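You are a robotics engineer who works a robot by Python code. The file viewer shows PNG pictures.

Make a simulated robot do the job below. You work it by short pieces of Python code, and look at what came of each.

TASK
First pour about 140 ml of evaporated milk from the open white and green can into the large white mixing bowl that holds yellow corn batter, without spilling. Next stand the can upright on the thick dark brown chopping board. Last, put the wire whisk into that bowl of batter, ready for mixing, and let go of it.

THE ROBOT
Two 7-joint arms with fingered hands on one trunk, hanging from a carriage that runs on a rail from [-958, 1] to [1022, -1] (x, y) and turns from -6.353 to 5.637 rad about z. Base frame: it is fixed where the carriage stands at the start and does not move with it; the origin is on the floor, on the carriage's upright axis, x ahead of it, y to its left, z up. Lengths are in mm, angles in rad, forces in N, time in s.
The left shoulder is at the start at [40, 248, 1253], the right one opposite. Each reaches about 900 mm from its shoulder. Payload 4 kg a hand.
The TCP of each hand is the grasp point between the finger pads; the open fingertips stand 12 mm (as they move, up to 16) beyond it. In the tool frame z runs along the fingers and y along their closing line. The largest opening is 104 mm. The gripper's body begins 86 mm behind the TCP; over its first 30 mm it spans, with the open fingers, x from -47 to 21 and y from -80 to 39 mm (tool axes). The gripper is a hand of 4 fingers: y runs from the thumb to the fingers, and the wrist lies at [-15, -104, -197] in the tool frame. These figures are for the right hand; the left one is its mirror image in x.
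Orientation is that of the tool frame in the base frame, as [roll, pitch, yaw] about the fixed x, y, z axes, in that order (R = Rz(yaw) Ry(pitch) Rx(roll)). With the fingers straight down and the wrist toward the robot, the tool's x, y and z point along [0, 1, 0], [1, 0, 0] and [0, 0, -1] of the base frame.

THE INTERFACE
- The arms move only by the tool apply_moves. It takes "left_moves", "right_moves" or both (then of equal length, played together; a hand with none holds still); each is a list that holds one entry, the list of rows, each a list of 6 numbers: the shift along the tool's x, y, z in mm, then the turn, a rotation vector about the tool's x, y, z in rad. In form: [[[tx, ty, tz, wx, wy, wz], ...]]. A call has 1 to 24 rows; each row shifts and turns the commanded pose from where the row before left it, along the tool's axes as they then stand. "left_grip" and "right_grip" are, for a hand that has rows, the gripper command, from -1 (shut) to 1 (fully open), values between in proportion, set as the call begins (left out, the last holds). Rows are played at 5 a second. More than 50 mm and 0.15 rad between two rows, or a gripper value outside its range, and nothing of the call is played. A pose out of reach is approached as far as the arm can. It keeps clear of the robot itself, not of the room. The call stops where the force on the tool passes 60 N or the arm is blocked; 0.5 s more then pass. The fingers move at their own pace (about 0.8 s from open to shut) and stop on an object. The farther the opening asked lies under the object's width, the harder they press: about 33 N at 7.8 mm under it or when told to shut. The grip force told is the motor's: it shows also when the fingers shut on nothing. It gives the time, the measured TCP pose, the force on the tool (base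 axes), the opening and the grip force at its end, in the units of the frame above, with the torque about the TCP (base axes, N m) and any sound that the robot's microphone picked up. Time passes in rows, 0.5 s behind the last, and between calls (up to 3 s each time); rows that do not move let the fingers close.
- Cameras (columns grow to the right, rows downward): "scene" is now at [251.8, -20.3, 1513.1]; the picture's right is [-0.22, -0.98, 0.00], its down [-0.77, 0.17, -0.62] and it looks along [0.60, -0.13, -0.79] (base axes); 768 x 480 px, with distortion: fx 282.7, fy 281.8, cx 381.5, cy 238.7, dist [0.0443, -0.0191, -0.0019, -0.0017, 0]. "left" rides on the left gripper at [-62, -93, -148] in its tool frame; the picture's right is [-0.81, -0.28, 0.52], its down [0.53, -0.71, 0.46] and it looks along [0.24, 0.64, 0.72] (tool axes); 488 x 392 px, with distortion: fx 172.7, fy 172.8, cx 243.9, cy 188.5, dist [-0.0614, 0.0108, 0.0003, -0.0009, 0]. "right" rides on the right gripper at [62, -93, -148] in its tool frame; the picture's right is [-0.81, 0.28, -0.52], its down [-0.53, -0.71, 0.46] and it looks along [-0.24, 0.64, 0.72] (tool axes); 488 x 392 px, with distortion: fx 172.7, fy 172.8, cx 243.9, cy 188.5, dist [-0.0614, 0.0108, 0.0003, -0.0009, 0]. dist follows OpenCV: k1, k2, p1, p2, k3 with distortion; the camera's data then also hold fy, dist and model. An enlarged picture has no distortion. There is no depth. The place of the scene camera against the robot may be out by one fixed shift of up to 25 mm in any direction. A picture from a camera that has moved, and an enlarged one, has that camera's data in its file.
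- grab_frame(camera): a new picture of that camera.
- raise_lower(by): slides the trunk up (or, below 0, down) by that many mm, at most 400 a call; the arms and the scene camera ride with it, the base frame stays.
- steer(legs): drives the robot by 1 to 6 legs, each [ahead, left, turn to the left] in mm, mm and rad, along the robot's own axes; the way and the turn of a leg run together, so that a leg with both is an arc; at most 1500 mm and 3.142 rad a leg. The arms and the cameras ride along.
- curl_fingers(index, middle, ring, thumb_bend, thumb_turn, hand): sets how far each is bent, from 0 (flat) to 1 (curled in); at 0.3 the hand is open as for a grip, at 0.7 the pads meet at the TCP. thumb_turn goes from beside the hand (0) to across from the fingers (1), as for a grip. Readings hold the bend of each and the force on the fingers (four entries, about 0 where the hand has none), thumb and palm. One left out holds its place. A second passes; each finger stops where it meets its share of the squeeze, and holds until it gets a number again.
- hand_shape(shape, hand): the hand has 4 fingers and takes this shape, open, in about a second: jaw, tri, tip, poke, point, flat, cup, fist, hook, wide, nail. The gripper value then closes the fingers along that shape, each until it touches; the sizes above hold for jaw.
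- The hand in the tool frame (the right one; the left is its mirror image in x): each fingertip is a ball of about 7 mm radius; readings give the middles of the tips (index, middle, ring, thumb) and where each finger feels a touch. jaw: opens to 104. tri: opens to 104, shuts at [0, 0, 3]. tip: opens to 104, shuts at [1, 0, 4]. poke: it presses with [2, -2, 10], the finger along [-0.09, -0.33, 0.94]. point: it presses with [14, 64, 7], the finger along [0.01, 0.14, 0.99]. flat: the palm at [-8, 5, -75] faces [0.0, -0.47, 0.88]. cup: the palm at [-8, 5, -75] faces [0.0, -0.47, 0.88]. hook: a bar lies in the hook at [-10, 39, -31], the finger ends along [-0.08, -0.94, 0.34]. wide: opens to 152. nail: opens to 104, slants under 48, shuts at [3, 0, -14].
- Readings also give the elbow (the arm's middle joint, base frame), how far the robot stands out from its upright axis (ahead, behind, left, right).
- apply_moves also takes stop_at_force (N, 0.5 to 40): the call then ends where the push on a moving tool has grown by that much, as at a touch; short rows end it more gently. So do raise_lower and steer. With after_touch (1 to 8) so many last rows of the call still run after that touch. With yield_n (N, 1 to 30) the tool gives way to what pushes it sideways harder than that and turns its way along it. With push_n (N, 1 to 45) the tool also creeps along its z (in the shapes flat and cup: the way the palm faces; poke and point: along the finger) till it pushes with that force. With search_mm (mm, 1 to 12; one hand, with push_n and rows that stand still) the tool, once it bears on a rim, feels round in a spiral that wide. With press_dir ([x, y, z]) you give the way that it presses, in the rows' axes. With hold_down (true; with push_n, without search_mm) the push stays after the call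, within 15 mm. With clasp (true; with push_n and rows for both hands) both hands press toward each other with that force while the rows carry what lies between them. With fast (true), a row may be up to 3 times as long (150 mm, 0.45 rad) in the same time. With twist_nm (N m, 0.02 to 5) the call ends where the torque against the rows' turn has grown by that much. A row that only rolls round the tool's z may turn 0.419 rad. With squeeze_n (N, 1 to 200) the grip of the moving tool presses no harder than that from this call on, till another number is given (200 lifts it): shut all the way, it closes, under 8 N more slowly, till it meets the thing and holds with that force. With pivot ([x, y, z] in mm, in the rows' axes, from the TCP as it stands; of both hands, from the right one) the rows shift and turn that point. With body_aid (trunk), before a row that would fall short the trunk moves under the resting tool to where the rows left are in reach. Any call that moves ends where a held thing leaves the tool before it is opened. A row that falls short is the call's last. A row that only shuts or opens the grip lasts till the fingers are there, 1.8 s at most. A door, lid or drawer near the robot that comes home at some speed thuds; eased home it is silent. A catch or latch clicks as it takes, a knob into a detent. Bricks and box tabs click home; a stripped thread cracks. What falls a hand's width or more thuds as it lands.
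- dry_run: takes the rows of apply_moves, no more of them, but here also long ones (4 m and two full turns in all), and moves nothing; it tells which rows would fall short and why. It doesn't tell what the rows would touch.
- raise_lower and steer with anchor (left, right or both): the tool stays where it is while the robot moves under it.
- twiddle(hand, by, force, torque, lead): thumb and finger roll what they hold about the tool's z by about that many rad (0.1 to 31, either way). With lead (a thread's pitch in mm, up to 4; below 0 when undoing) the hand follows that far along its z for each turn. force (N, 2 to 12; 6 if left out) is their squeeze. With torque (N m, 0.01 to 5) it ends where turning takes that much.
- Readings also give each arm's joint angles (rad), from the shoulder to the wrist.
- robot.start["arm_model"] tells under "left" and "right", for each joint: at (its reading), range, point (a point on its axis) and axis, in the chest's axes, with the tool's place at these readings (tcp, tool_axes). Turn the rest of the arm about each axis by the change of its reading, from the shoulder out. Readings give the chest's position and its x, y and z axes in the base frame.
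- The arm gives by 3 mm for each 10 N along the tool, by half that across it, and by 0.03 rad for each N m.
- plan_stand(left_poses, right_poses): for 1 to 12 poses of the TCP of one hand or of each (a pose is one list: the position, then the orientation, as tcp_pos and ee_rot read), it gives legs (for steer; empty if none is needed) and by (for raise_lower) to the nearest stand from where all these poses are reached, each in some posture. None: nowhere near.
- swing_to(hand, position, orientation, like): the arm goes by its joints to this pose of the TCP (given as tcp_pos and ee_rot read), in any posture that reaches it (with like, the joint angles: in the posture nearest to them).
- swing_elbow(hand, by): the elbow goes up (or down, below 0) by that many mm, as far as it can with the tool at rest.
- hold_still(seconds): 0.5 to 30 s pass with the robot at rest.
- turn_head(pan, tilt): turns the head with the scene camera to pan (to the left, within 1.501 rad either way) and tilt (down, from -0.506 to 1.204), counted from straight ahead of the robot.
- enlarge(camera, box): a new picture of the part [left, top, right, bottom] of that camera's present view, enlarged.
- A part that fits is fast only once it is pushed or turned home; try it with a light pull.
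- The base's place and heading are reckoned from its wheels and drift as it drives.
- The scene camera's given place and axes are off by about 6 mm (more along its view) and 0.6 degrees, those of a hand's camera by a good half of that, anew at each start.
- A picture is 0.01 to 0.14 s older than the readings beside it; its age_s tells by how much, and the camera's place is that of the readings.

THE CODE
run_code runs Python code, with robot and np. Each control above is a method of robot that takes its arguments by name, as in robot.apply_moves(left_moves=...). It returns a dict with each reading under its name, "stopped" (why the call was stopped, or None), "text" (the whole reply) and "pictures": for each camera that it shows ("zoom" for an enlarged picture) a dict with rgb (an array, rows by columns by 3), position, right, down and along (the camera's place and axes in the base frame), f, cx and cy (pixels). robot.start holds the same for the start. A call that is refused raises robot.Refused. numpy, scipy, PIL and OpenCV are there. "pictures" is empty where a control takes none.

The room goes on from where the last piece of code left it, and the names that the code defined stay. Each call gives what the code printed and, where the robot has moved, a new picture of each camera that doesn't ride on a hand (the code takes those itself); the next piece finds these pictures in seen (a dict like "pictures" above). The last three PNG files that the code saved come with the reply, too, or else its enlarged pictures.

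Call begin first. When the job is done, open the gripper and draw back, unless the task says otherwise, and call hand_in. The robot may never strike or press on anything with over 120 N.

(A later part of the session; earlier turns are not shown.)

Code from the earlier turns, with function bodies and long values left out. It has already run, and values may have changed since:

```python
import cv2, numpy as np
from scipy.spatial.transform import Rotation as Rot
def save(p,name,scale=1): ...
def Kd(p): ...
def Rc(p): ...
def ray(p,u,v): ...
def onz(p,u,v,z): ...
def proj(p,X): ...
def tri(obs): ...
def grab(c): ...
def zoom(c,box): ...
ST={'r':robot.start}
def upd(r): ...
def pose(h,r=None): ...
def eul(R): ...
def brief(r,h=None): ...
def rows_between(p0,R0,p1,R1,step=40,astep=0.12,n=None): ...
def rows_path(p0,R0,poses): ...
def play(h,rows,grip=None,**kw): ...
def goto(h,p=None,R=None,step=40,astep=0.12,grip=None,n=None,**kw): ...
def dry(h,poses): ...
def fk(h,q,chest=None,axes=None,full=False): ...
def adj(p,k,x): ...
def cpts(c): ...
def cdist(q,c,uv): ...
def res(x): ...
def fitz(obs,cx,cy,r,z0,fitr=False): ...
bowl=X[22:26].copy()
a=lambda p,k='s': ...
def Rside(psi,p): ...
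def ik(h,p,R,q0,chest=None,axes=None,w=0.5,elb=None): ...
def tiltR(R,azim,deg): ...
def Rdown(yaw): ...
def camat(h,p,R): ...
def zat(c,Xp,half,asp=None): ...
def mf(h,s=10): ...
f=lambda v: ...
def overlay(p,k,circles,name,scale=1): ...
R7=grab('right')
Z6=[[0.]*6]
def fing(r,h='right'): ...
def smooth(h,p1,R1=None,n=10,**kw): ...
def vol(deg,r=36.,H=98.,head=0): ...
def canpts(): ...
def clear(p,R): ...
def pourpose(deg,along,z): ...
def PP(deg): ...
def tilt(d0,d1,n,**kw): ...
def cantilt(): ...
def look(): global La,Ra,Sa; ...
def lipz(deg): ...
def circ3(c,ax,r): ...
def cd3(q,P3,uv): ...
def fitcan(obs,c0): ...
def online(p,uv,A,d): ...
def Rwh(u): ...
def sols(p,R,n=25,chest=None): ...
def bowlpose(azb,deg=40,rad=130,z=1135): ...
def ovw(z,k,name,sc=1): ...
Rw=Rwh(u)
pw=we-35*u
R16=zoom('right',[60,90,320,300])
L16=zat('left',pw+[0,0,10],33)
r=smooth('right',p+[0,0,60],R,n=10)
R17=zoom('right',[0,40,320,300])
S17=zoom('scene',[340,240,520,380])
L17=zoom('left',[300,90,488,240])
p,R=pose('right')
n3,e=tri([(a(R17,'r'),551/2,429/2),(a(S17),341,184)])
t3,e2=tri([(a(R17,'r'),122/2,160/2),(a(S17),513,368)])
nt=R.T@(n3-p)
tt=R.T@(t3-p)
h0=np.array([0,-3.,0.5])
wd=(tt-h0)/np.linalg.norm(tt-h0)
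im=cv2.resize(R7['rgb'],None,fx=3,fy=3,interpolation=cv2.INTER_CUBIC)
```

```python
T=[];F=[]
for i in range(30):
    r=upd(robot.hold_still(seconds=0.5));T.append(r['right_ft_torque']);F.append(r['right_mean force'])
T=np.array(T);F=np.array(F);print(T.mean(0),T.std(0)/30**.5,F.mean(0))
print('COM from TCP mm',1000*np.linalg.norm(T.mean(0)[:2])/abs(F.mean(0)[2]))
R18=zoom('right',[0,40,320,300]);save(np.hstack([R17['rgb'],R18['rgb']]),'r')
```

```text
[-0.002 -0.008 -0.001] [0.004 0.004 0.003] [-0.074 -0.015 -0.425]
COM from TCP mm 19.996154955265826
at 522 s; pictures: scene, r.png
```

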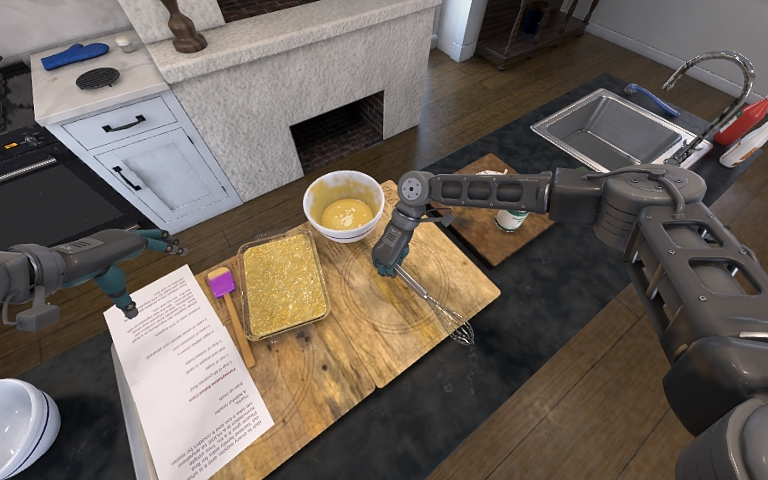

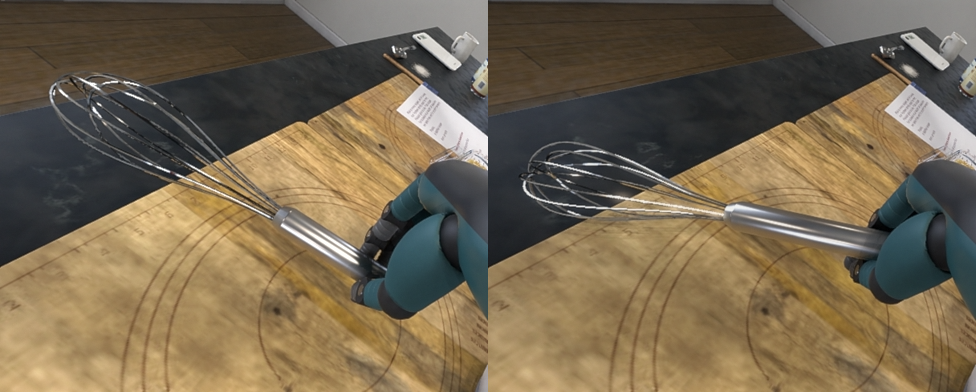

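```python
fing(r);brief(r,'right');print(F[:,2].round(1))
p,R=pose('right')
S18=zoom('scene',[340,240,520,380]);save(S18,'s')
L18=zat('left',p+[-30,0,-10],45);save(L18,'l',2)
save(R18,'r',2)
```

```text
{'right_mean force': [0.07, 0.19, 0.01], 'right_width': 0.0, 'right_finger_force': 21.9, 'right_bend': [0.7, 0.71, 0.73, 0.71, 1.0], 'right_finger forces': [1.1, 0.1, 0.1, 0.1, 1.0, 0.0], 'right_fingertips': [[5.2, 4.6, 4.7], [-9.3, 1.8, 4.0], [-26.5, -3.4, -2.6], [-1.1, -0.2, -1.2]], 'right_touch': [[7.4, 12.2, -25.1], None, None, [3.2, -7.6, -28.2]]}
t 521.6 stopped None base [514.4, -1.9, -0.004] chest [519.1, -0.7, 1450.5]
  right [983.9, -266.9, 1047.4] [-3.141, -0.101, -2.936] F [0.1, 0.7, -0.9] T [-0.01, -0.02, -0.01] w 0.0 ff 21.9 
     q [1.182, 0.988, -1.599, 1.496, 2.079, -1.161, -1.475] elb [746.6, -503.4, 1374.6]
[-0.8 -0.5 -0.7 -0.8 -1.  -0.6 -0.4 -0.6 -0.4 -0.5 -0.5  0.  -0.7 -0.5 -0.4 -0.3 -0.1  0.1 -0.4 -0.6 -0.4 -0.3 -0.4 -0.2 -0.2  0.2 -0.4 -1.  -0.4
  0. ]
at 522 s; pictures: s.png, l.png, r.png
```

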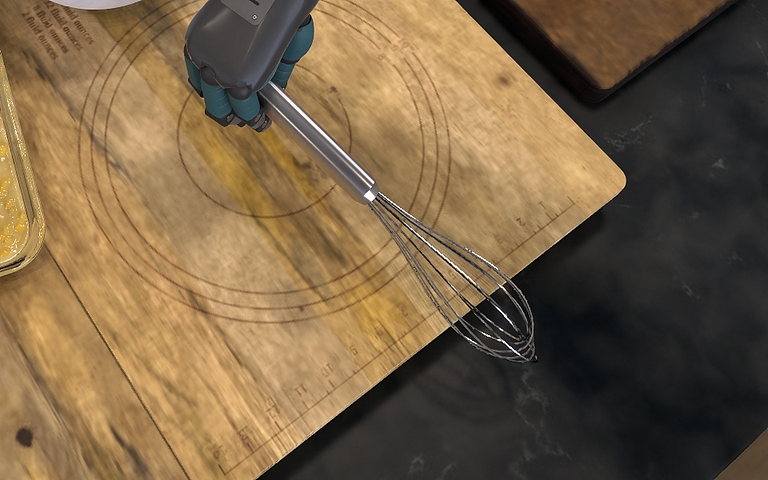

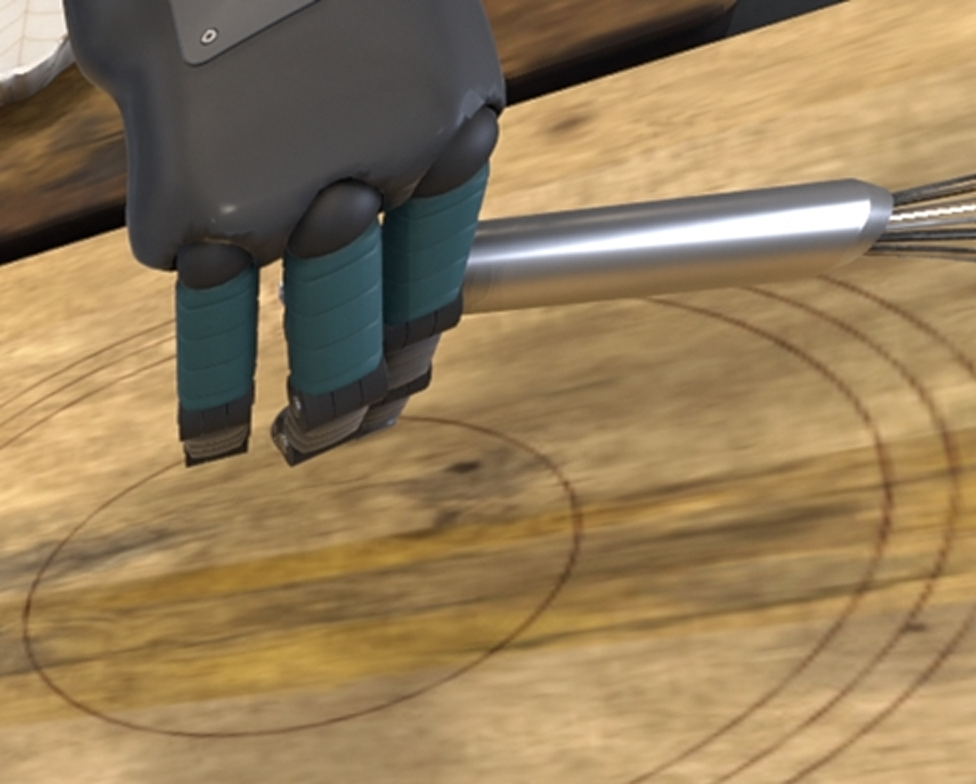

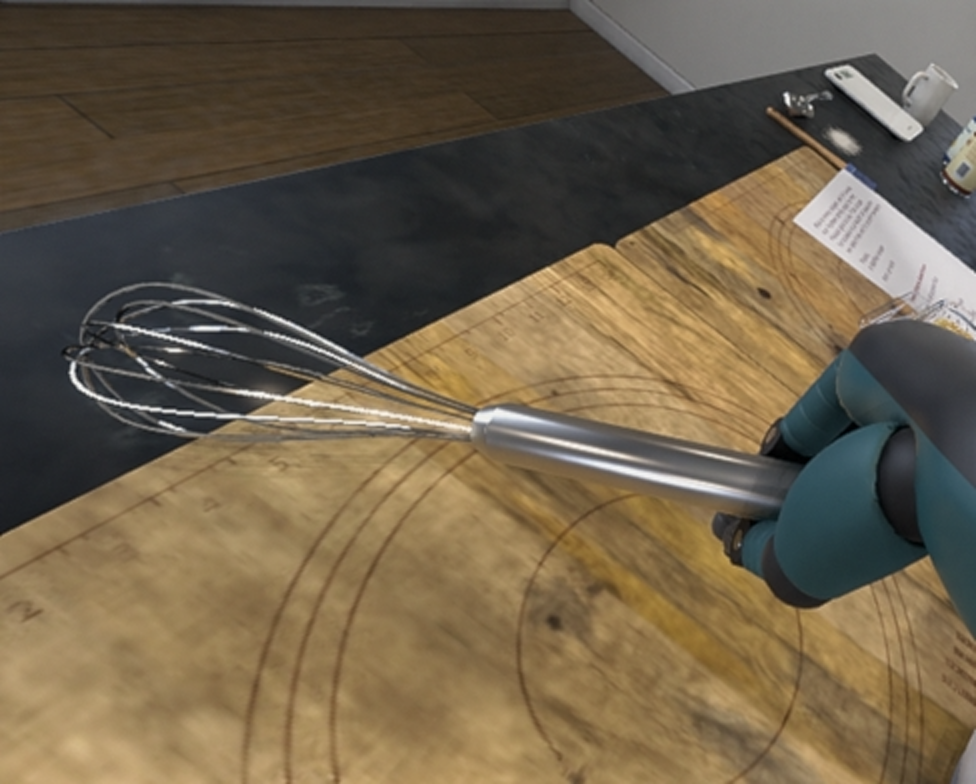

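```python
n4,e=tri([(a(R18,'r'),478/2,424/2),(a(S18),373,196),(a(L18,'l'),890/2,215/2)]);t4,e2=tri([(a(R18,'r'),68/2,352/2),(a(S18),534,357)])
print(n4,e,t4,e2);d4=(n4-t4)/np.linalg.norm(n4-t4);print(d4,np.linalg.norm(n4-t4));end4=n4+115*d4;print(end4,R.T@(end4-p))
hold=p+R@np.array([5,2,-27.]);piv=t4+55*d4;Lh=np.linalg.norm(hold-piv);print(piv,Lh)
dh=(hold-piv)*[1,1,0];r0=np.linalg.norm(dh);dh/=r0
ps=[]
for dz in np.linspace(0,-56,24)[1:]:
    ps.append((p+[0,0,dz]+dh*(np.sqrt(Lh**2-(hold[2]+dz-piv[2])**2)-r0),R))
print(ps[-1][0])
r=play('right',rows_path(p,R,ps),stop_at_force=3);brief(r,'right');fing(r)
S18=zoom('scene',[340,240,520,380]);save(S18,'s')
L18=zat('left',ps[-1][0]+[-30,0,10],45);save(L18,'l',2)
save(zoom('right',[0,40,320,300]),'r',2)
```

```text
[ 886.234 -292.573 1041.875] [1.1519332415325045, 1.6469226321817907, 1.6531126885958622] [ 743.272 -336.592  972.786] [3.4255073461387746, 3.425507346138925]
[0.868 0.267 0.419] 164.77036321931104
[ 986.014 -261.85  1090.096] [  1.221   4.487 -42.793]
[ 790.993 -321.898  995.848] 213.61711941233358
[ 997.205 -262.949  991.4  ]
t 526.5 stopped None base [514.4, -1.9, -0.004] chest [519.1, -0.7, 1450.9]
  right [997.6, -261.8, 992.0] [3.14, -0.099, -2.935] F [1.2, 0.2, -0.1] T [0.02, 0.01, 0.0] w 0.0 ff 9.5 
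     q [1.11, 0.873, -1.614, 1.318, 2.094, -1.121, -1.578] elb [764.0, -479.1, 1347.7]
{'right_width': 0.0, 'right_finger_force': 9.5, 'right_bend': [0.7, 0.71, 0.72, 0.73, 1.0], 'right_finger forces': [0.9, 0.0, 0.0, 0.1, 1.1, 0.1], 'right_fingertips': [[5.4, 4.6, 4.3], [-10.7, 0.8, 4.1], [-26.9, -1.2, 0.4], [-0.2, -0.6, -0.1]], 'right_touch': [[8.0, 10.6, -29.3], None, None, [2.0, -6.6, -29.2]]}
at 526 s; pictures: scene, s.png, l.png, r.png
```

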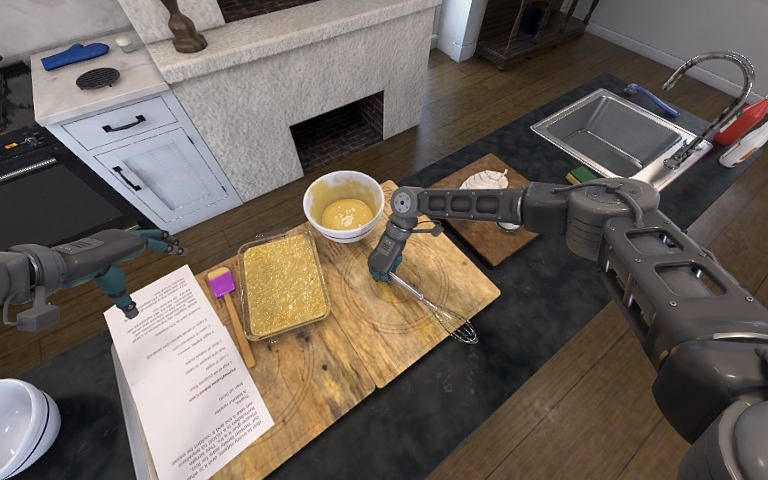

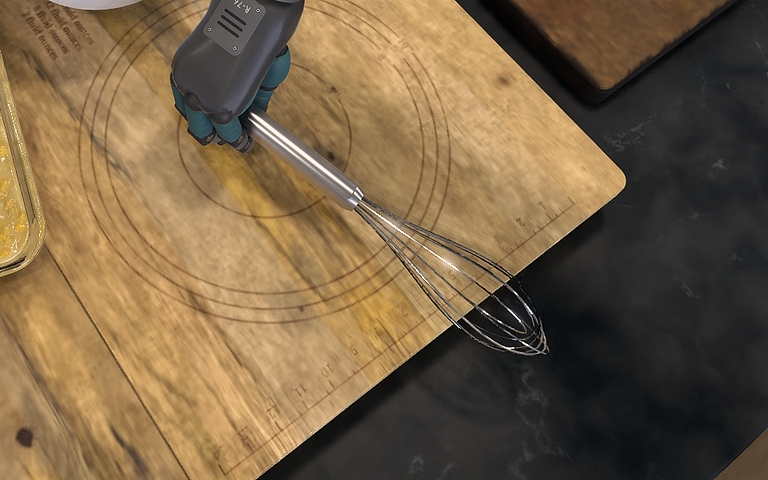

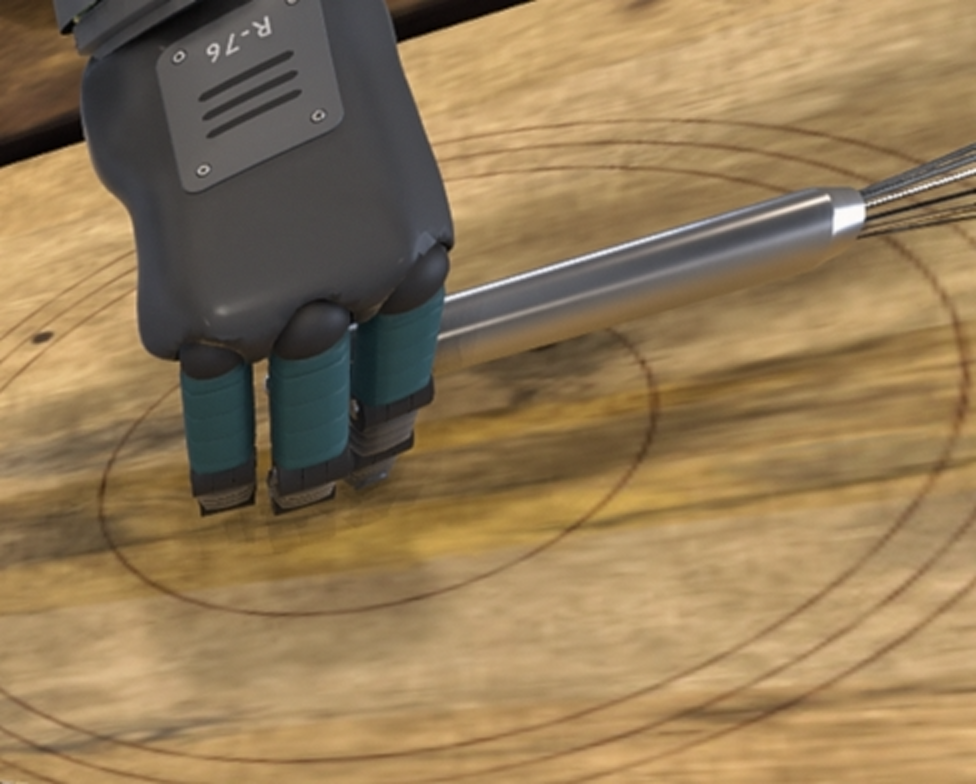

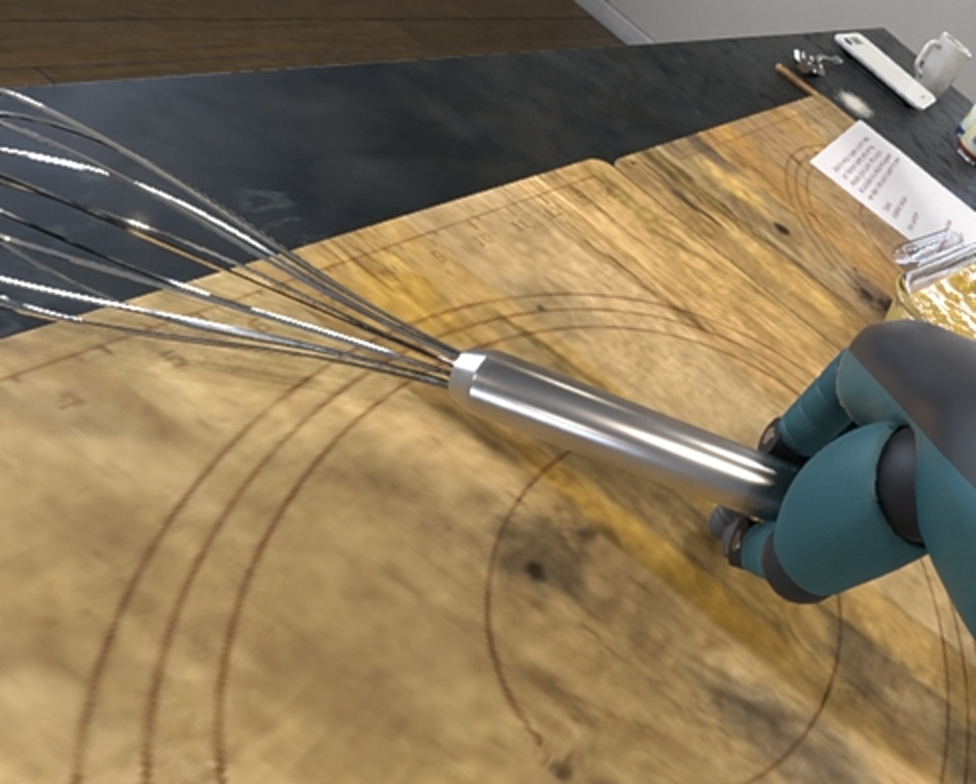

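```python
p,R=pose('right');r=goto('right',p+[-1,0,-2],R,n=2)
for g in (-0.9,-0.82,-0.74,-0.66,-0.58,-0.5,-0.3):
    r=play('right',Z6*3,grip=g,squeeze_n=8);print(g,r['right_width'],r['right_finger forces'],r.get('right_touch'),[r[k] for k in r if 'sound' in k])
mf('right',2)
S18=zoom('scene',[340,240,520,380]);save(S18,'s')
save(zoom('right',[0,40,320,300]),'r',2)
```

```text
-0.9 1.8 [1.5, 0.1, 0.0, 0.1, 1.8, 0.1] [[7.7, 13.5, -14.3], None, None, [-0.7, -2.5, -10.3]] []
-0.82 8.7 [0.4, 0.0, 0.0, 0.0, 0.3, 0.1] [[5.9, 8.8, -2.3], None, None, None] []
-0.74 12.0 [0.4, 0.0, 0.0, 0.0, 0.4, 0.0] [[6.0, 9.0, 0.3], None, None, [1.6, -9.0, -0.9]] []
-0.66 16.1 [0.3, 0.0, 0.0, 0.0, 0.5, 0.1] [[5.2, 9.5, 4.9], None, None, [0.0, -10.6, 4.1]] []
-0.58 20.6 [0.1, 0.0, 0.0, 0.0, 0.0, 0.1] None []
-0.5 23.7 [0.1, 0.0, 0.0, 0.0, 0.0, 0.0] None []
-0.3 33.2 [0.0, 0.0, 0.1, 0.0, 0.0, 0.0] None []
at 537 s; pictures: scene, s.png, r.png
```

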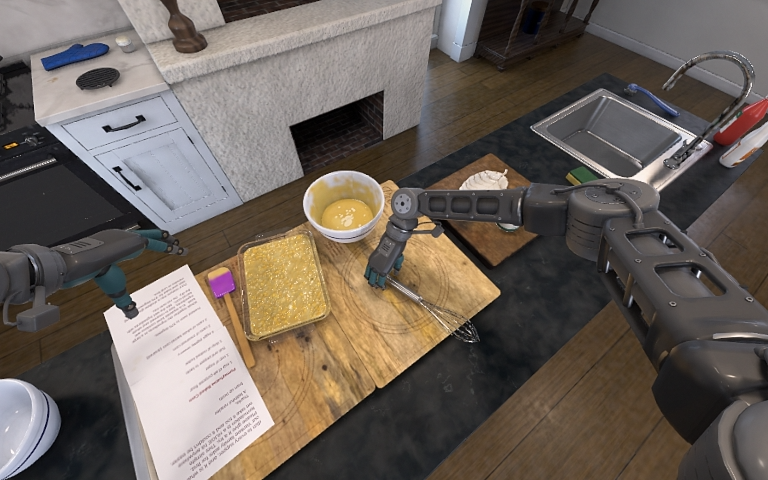

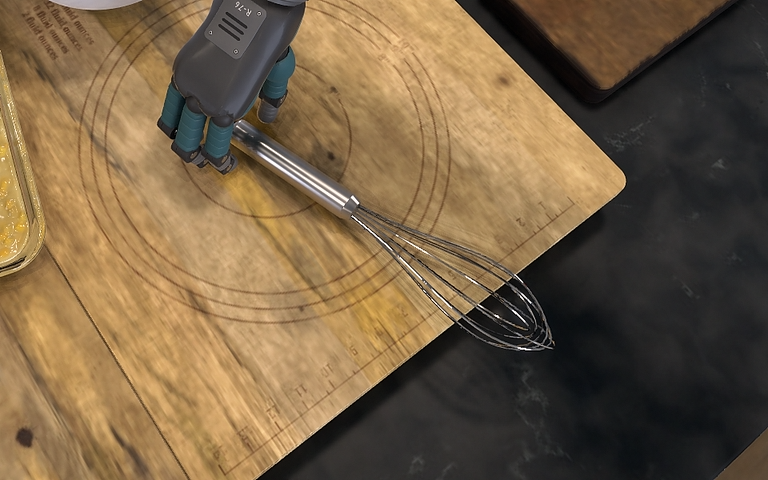

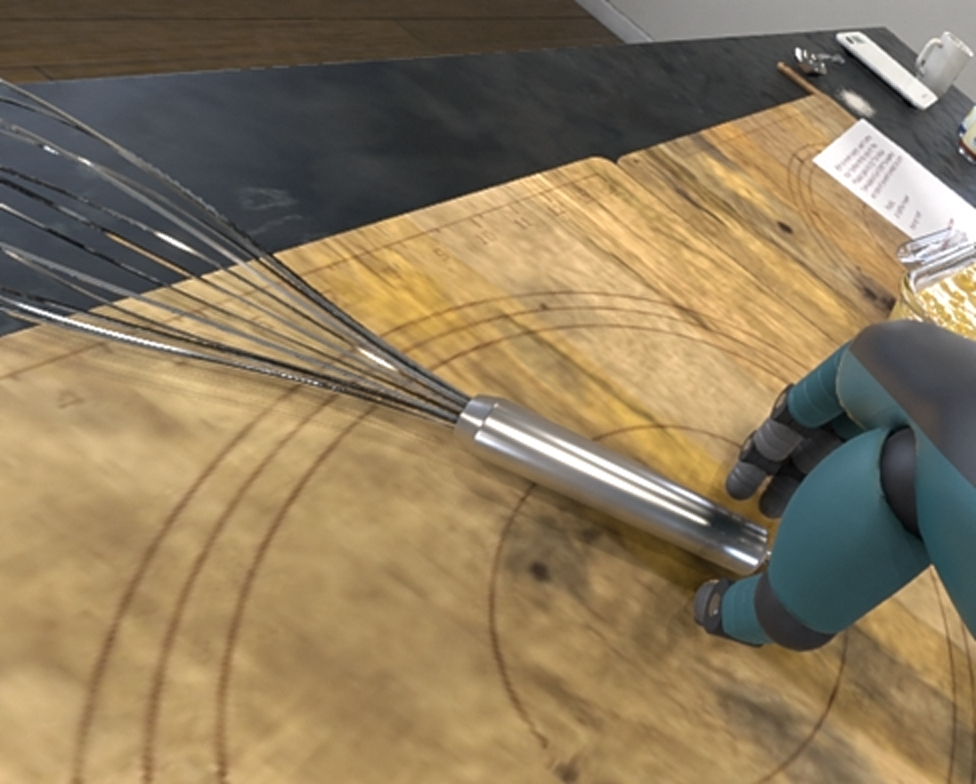

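```python
p,R=pose('right');r=play('right',Z6*3,grip=-0.1)
r=goto('right',p+[0,0,45],R,step=10)
mf('right',1)
R19=zoom('right',[90,150,320,335]);save(R19,'r',2)
S19=zoom('scene',[360,255,490,340]);save(S19,'s')
L19=zat('left',[945,-275,992],45);save(L19,'l',2)
```

```text
at 541 s; pictures: scene, r.png, s.png, l.png
```

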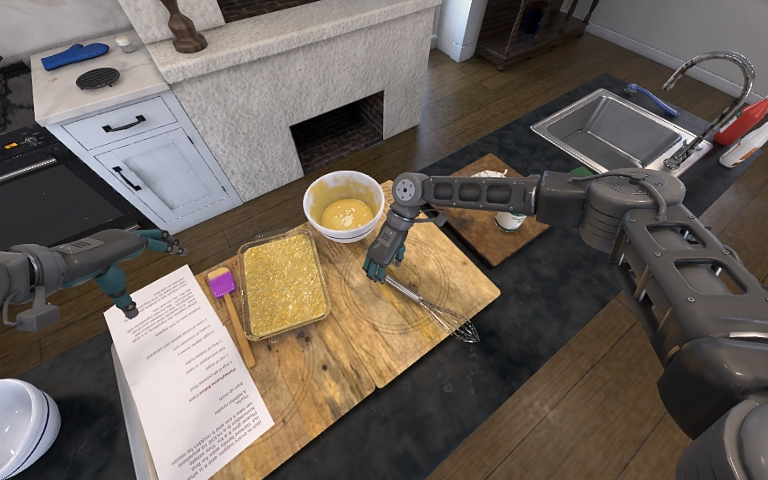

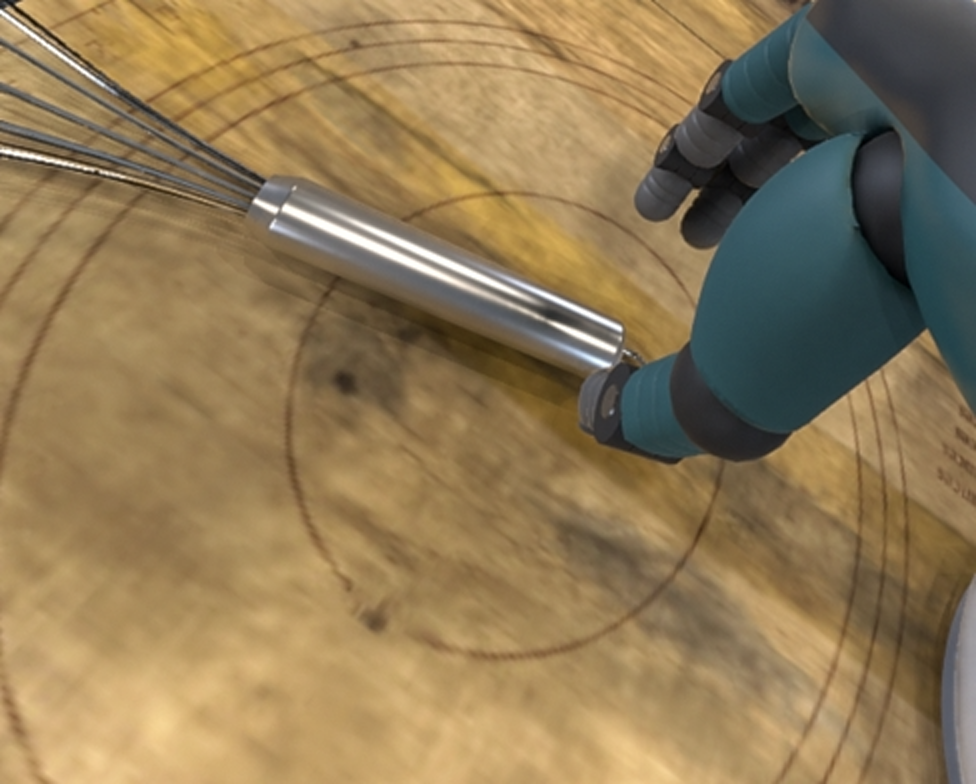

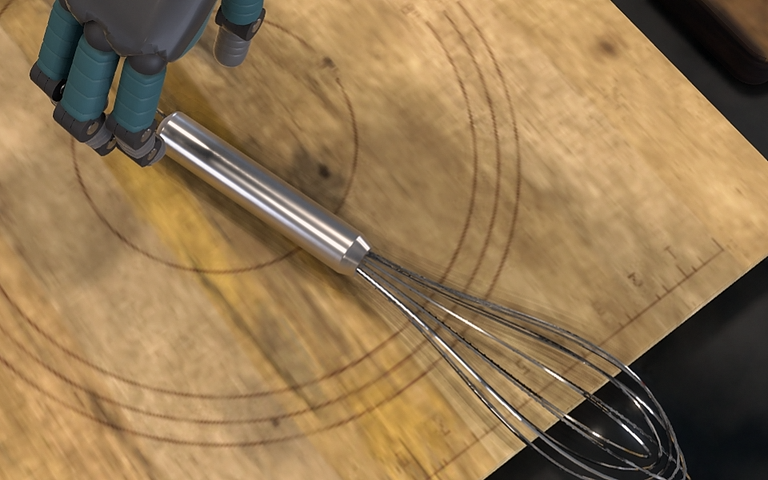

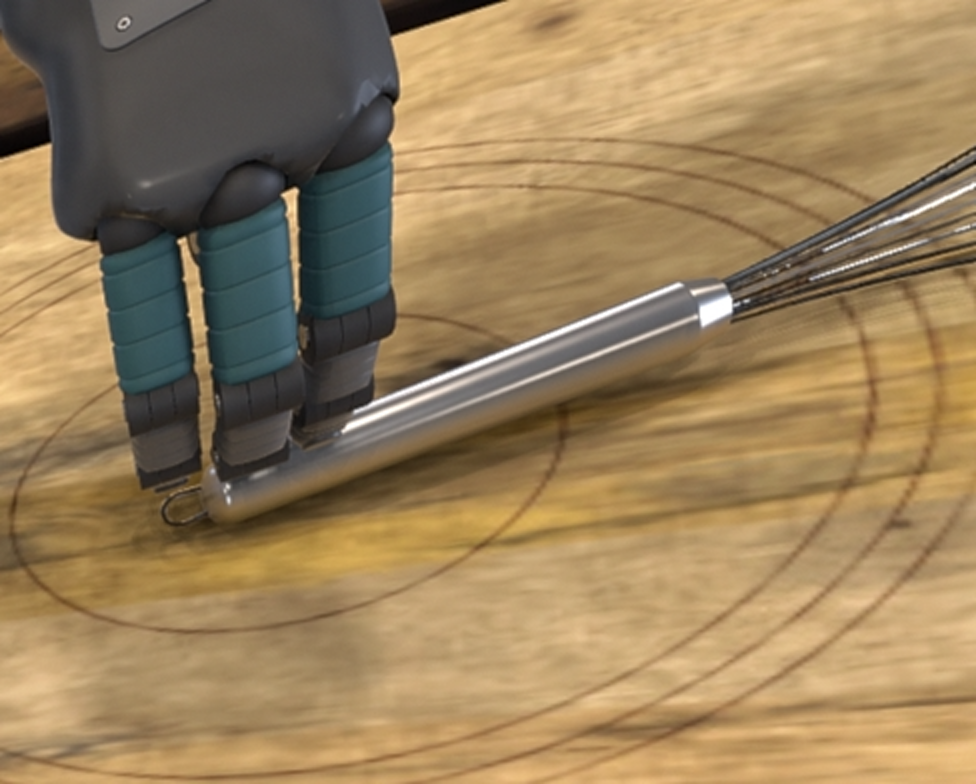

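```python
wn,e=tri([(a(R19,'r'),258/2,197/2),(a(S19),364,261),(a(L19,'l'),728/2,300/2)]);we,e2=tri([(a(R19,'r'),614/2,350/2),(a(S19),167,123),(a(L19,'l'),212/2,498/2)])
print(wn,e,we,e2);u=(we-wn)/np.linalg.norm(we-wn);print(u,np.linalg.norm(we-wn))
print('dot',tri([(a(R19,'r'),346/2,382/2),(a(S19),324,171)]))
wn_=wn.copy();we_=we.copy()
we_[2]=984.8;wn_[2]=max(wn[2],993.5);u=(we_-wn_)/np.linalg.norm(we_-wn_)
Rw=Rwh(u)@Rot.from_euler('y',3.5,degrees=True).as_matrix()
print('handle dir in tool',Rw.T@(-u))
hp=wn_+26*u;pw=hp-Rw@np.array([0,-1.0,2.0]);print(hp,pw)
r=goto('right',pw+[0,0,35],Rw,step=15);
r=goto('right',pw,Rw,step=4,stop_at_force=2.5);brief(r,'right');fing(r)
R20=zoom('right',[130,130,320,280]);ovw(R20,'r','r',2)
L20=zat('left',pw+[0,0,10],40);ovw(L20,'l','l',1.5)
```

```text
[ 896.836 -292.056  993.671] [0.7311196935246529, 1.145772712968394, 0.9620768564044342] [1006.547 -259.424  985.52 ] [0.29705365755423574, 0.17538147393602446, 0.45055945447284856]
[ 0.956  0.284 -0.071] 114.7509941492122
dot (array([ 947.498, -311.096,  971.546]), [0.06099939842814899, 0.06099939842808711])
handle dir in tool [ 0.998 -0.     0.061]
[ 921.683 -284.666  991.662] [ 921.662 -283.629  993.643]
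t 545.0 stopped None base [514.4, -1.9, -0.004] chest [518.3, 0.6, 1454.2]
  right [920.0, -282.9, 992.5] [3.141, -0.137, -2.849] F [0.5, -0.4, 0.8] T [-0.01, -0.04, -0.02] w 43.3 ff 0.0 
     q [1.079, 1.045, -1.651, 1.557, 2.051, -1.114, -1.587] elb [721.3, -514.6, 1362.6]
{'right_width': 43.3, 'right_finger_force': 0.0, 'right_bend': [0.52, 0.52, 0.52, 0.53, 1.0], 'right_finger forces': [0.0, 0.0, 0.1, 0.1, 0.0, 0.0], 'right_fingertips': [[5.8, 30.4, 3.4], [-11.4, 30.2, 5.0], [-28.1, 31.1, 0.1], [-0.1, -30.9, 2.6]]}
at 545 s; pictures: scene, r.png, l.png
```

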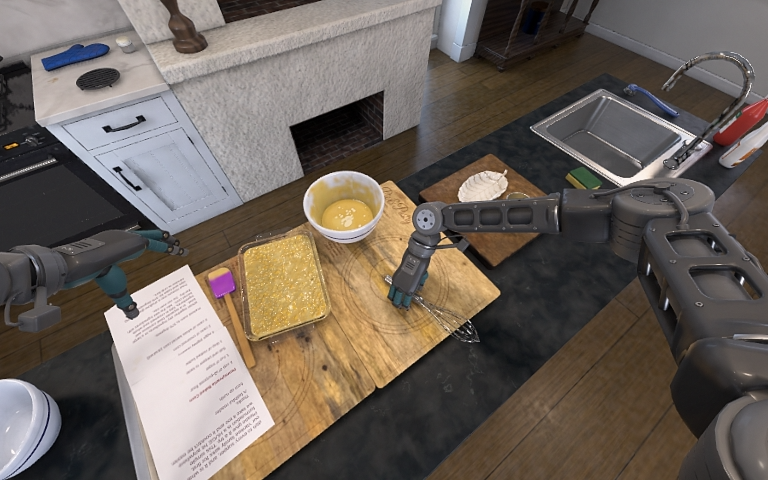

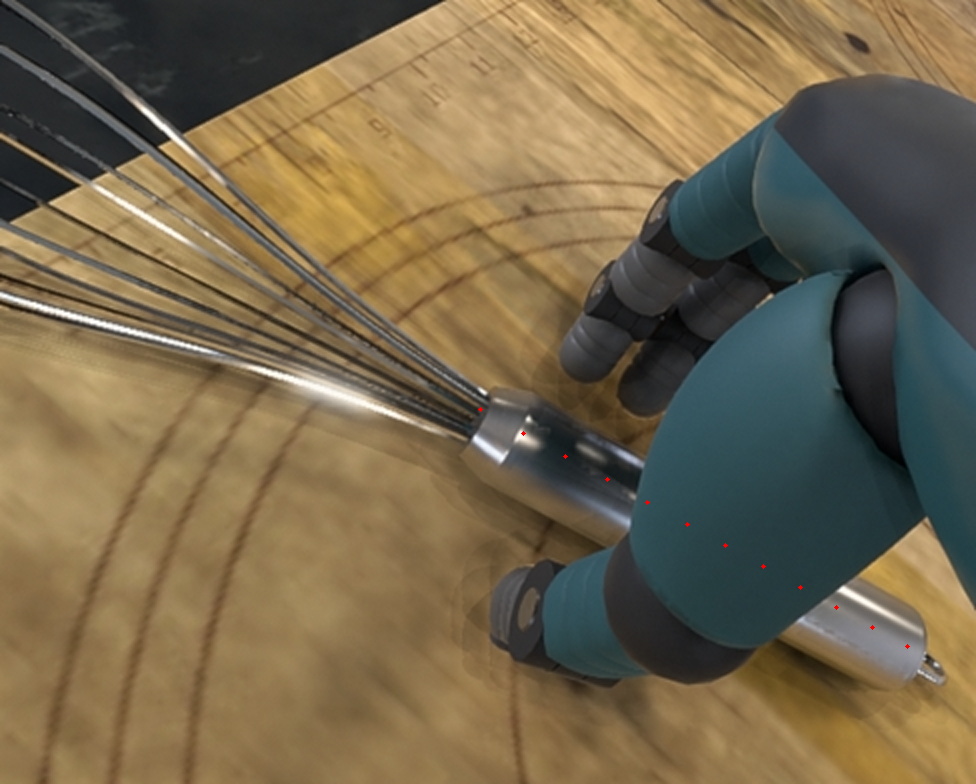

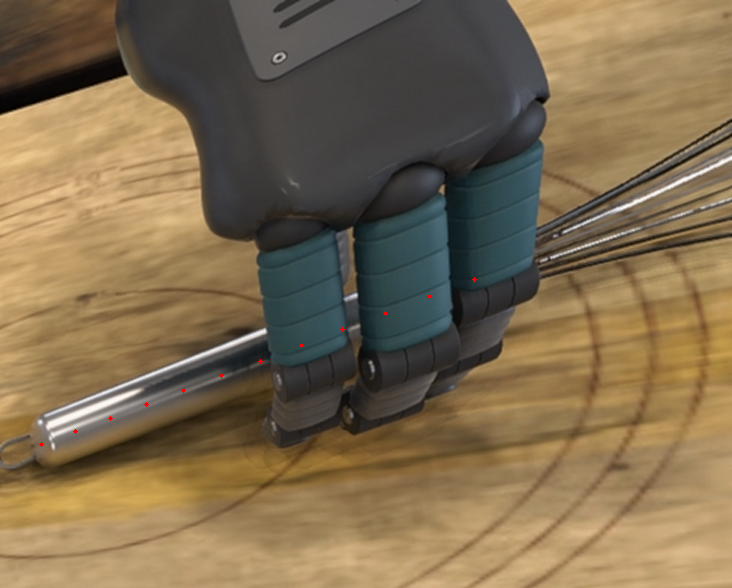

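```python
r=goto('right',pw+[0.5,-1,0],Rw,n=2);brief(r,'right')
r=play('right',Z6*10,grip=-1,squeeze_n=4);fing(r)
def touchavg(n=5):
    A=[];B=[]
    for i in range(n):
        r=upd(robot.hold_still(seconds=0.5));t=r.get('right_touch') or [None]*4
        A.append([x if x else [np.nan]*3 for x in t]);B.append(r['right_fingertips'])
    print('touch',np.nanmean(np.array(A,float),0).round(1).tolist(),'\ntips ',np.mean(B,0).round(1).tolist(),r['right_finger forces'],r['right_width'])
touchavg(4)
R21=zoom('right',[0,40,320,300]);save(R21,'r',2)
```

```text
t 545.6 stopped None base [514.4, -1.9, -0.004] chest [518.4, 0.6, 1454.2]
  right [921.7, -284.7, 994.5] [3.141, -0.137, -2.849] F [-0.3, -0.4, 0.0] T [0.0, -0.02, 0.0] w 43.3 ff 0.1 
     q [1.079, 1.044, -1.648, 1.55, 2.053, -1.121, -1.59] elb [721.3, -514.6, 1362.6]
{'right_mean force': [-0.17, 0.02, 0.32], 'right_width': 14.8, 'right_finger_force': 4.0, 'right_bend': [0.65, 0.65, 0.66, 0.64, 1.0], 'right_finger forces': [2.4, 0.3, 1.2, 0.1, 4.0, 0.1], 'right_fingertips': [[5.9, 14.1, 3.8], [-11.0, 13.6, 3.7], [-26.7, 12.6, -0.6], [1.3, -16.4, 4.5]], 'right_touch': [[6.7, 8.8, 3.1], [-11.0, 8.4, 2.7], [-26.3, 7.6, 0.3], [0.4, -11.8, 2.4]]}
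touch [[7.1, 9.1, 2.6], [-10.9, 7.8, 2.8], [-27.0, 7.1, -0.0], [0.2, -10.9, 3.4]] 
tips  [[5.9, 14.1, 3.8], [-11.0, 13.6, 3.7], [-26.7, 12.6, -0.6], [1.3, -16.4, 4.5]] [2.4, 0.5, 1.2, 0.0, 4.2, 0.1] 14.8
at 551 s; pictures: scene, r.png
```

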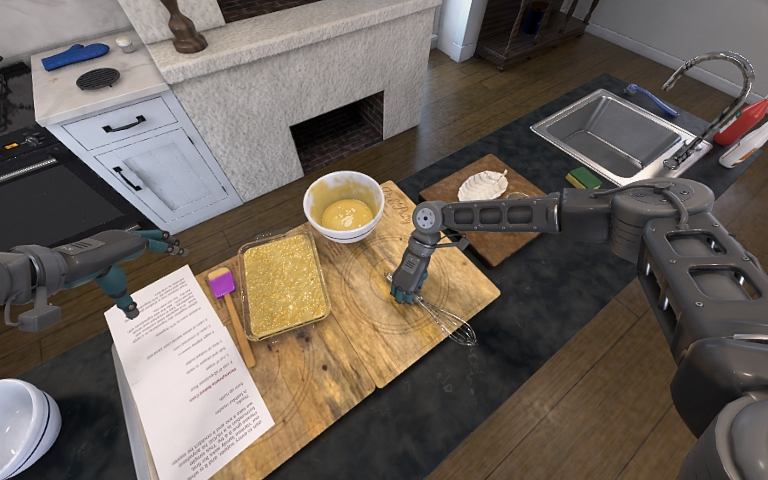

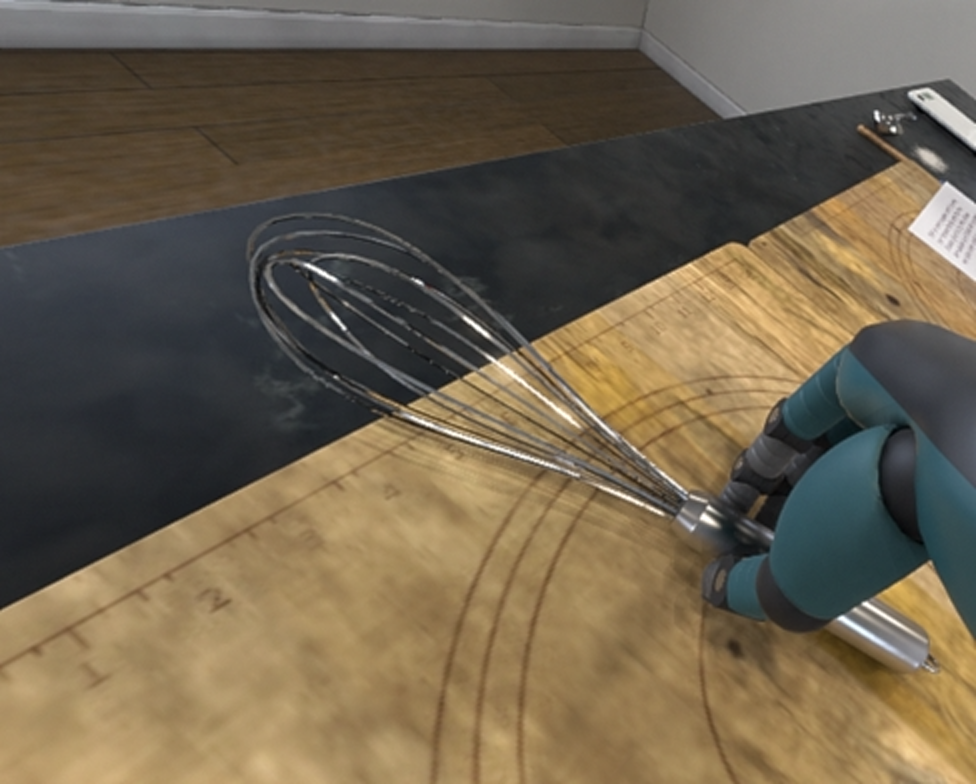

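```python
r=play('right',Z6*4,grip=-1,squeeze_n=8)
p,R=pose('right');r=smooth('right',p+[0,0,15],R,n=5);touchavg(3)
Ra1=zoom('right',[0,40,320,300])
T=[];F=[]
for i in range(24):
    r=upd(robot.hold_still(seconds=0.5));T.append(r['right_ft_torque']);F.append(r['right_mean force'])
print(np.mean(T,0),np.mean(F,0));touchavg(3)
Ra2=zoom('right',[0,40,320,300]);save(np.vstack([np.hstack([R21['rgb'],Ra1['rgb']]),np.hstack([(Ra1['rgb']//2+Ra2['rgb']//2),Ra2['rgb']])]),'r')
S21=zoom('scene',[360,255,500,360]);save(S21,'s')
```

```text
touch [[6.2, 9.1, 4.0], [-10.9, 7.9, 3.3], [-27.2, 7.3, 0.5], [-0.3, -10.8, 3.0]] 
tips  [[5.9, 14.1, 3.8], [-11.0, 13.6, 3.7], [-28.6, 13.8, -0.3], [-0.9, -16.3, 2.7]] [4.9, 1.4, 1.7, 0.0, 7.9, 0.0] 12.3
[-0.002 -0.002  0.   ] [ 0.052  0.068 -0.695]
touch [[6.8, 9.3, 4.2], [-10.2, 7.9, 2.7], [-27.8, 7.0, -1.2], [0.0, -11.2, 3.3]] 
tips  [[5.9, 14.1, 3.8], [-9.6, 14.5, 4.6], [-28.6, 13.8, -0.3], [-0.9, -16.3, 2.7]] [4.7, 1.4, 1.4, 0.0, 7.6, 0.0] 14.0
at 568 s; pictures: scene, r.png, s.png
```

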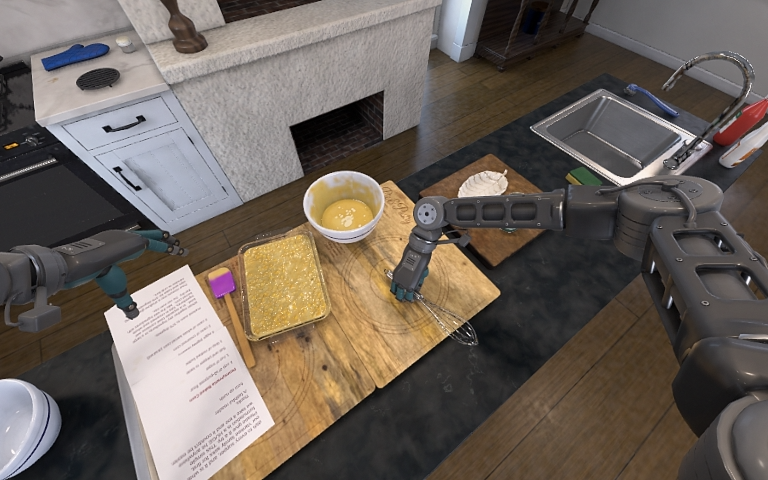

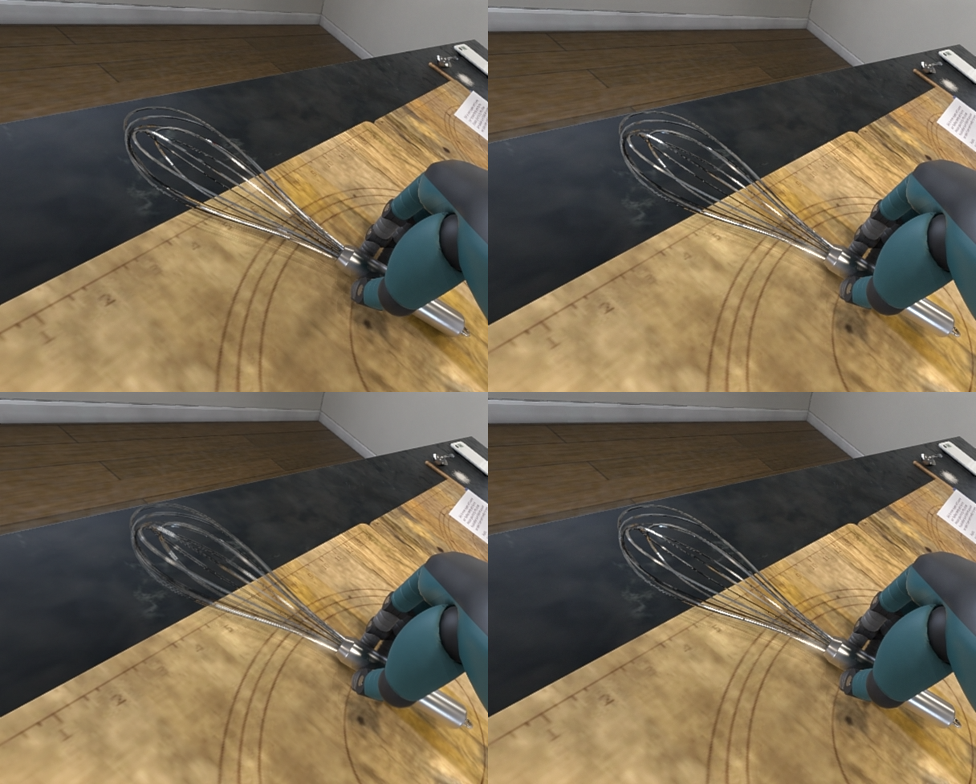

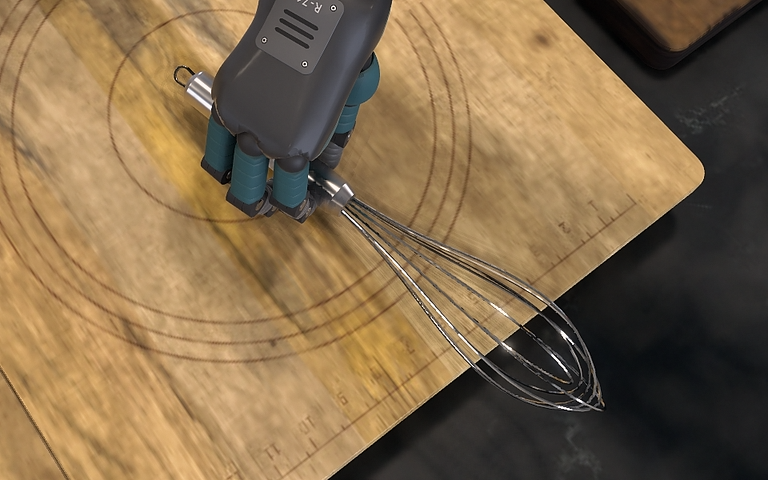

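```python
p,R=pose('right');r=smooth('right',p+[0,0,50],R,n=8)
T=[];F=[]
for i in range(24):
    r=upd(robot.hold_still(seconds=0.5));T.append(r['right_ft_torque']);F.append(r['right_mean force'])
print(np.mean(T,0),np.mean(F,0));touchavg(2)
R22=zoom('right',[0,40,330,305]);save(R22,'r',2)
S22=zoom('scene',[365,255,505,360]);save(S22,'s')
L22=zoom('left',[350,40,488,150]);save(L22,'l',2)
```

```text
[ 0.002 -0.007  0.002] [ 0.034  0.013 -0.829]
touch [[6.1, 8.9, 2.8], [-10.6, 8.2, 3.0], [-27.5, 7.1, -0.9], [-0.4, -11.2, 3.5]] 
tips  [[5.1, 14.1, 3.9], [-12.2, 13.5, 4.0], [-28.6, 13.8, -0.3], [0.2, -16.0, 3.1]] [5.5, 0.8, 1.3, 0.0, 7.6, 0.0] 14.4
at 584 s; pictures: scene, r.png, s.png, l.png
```

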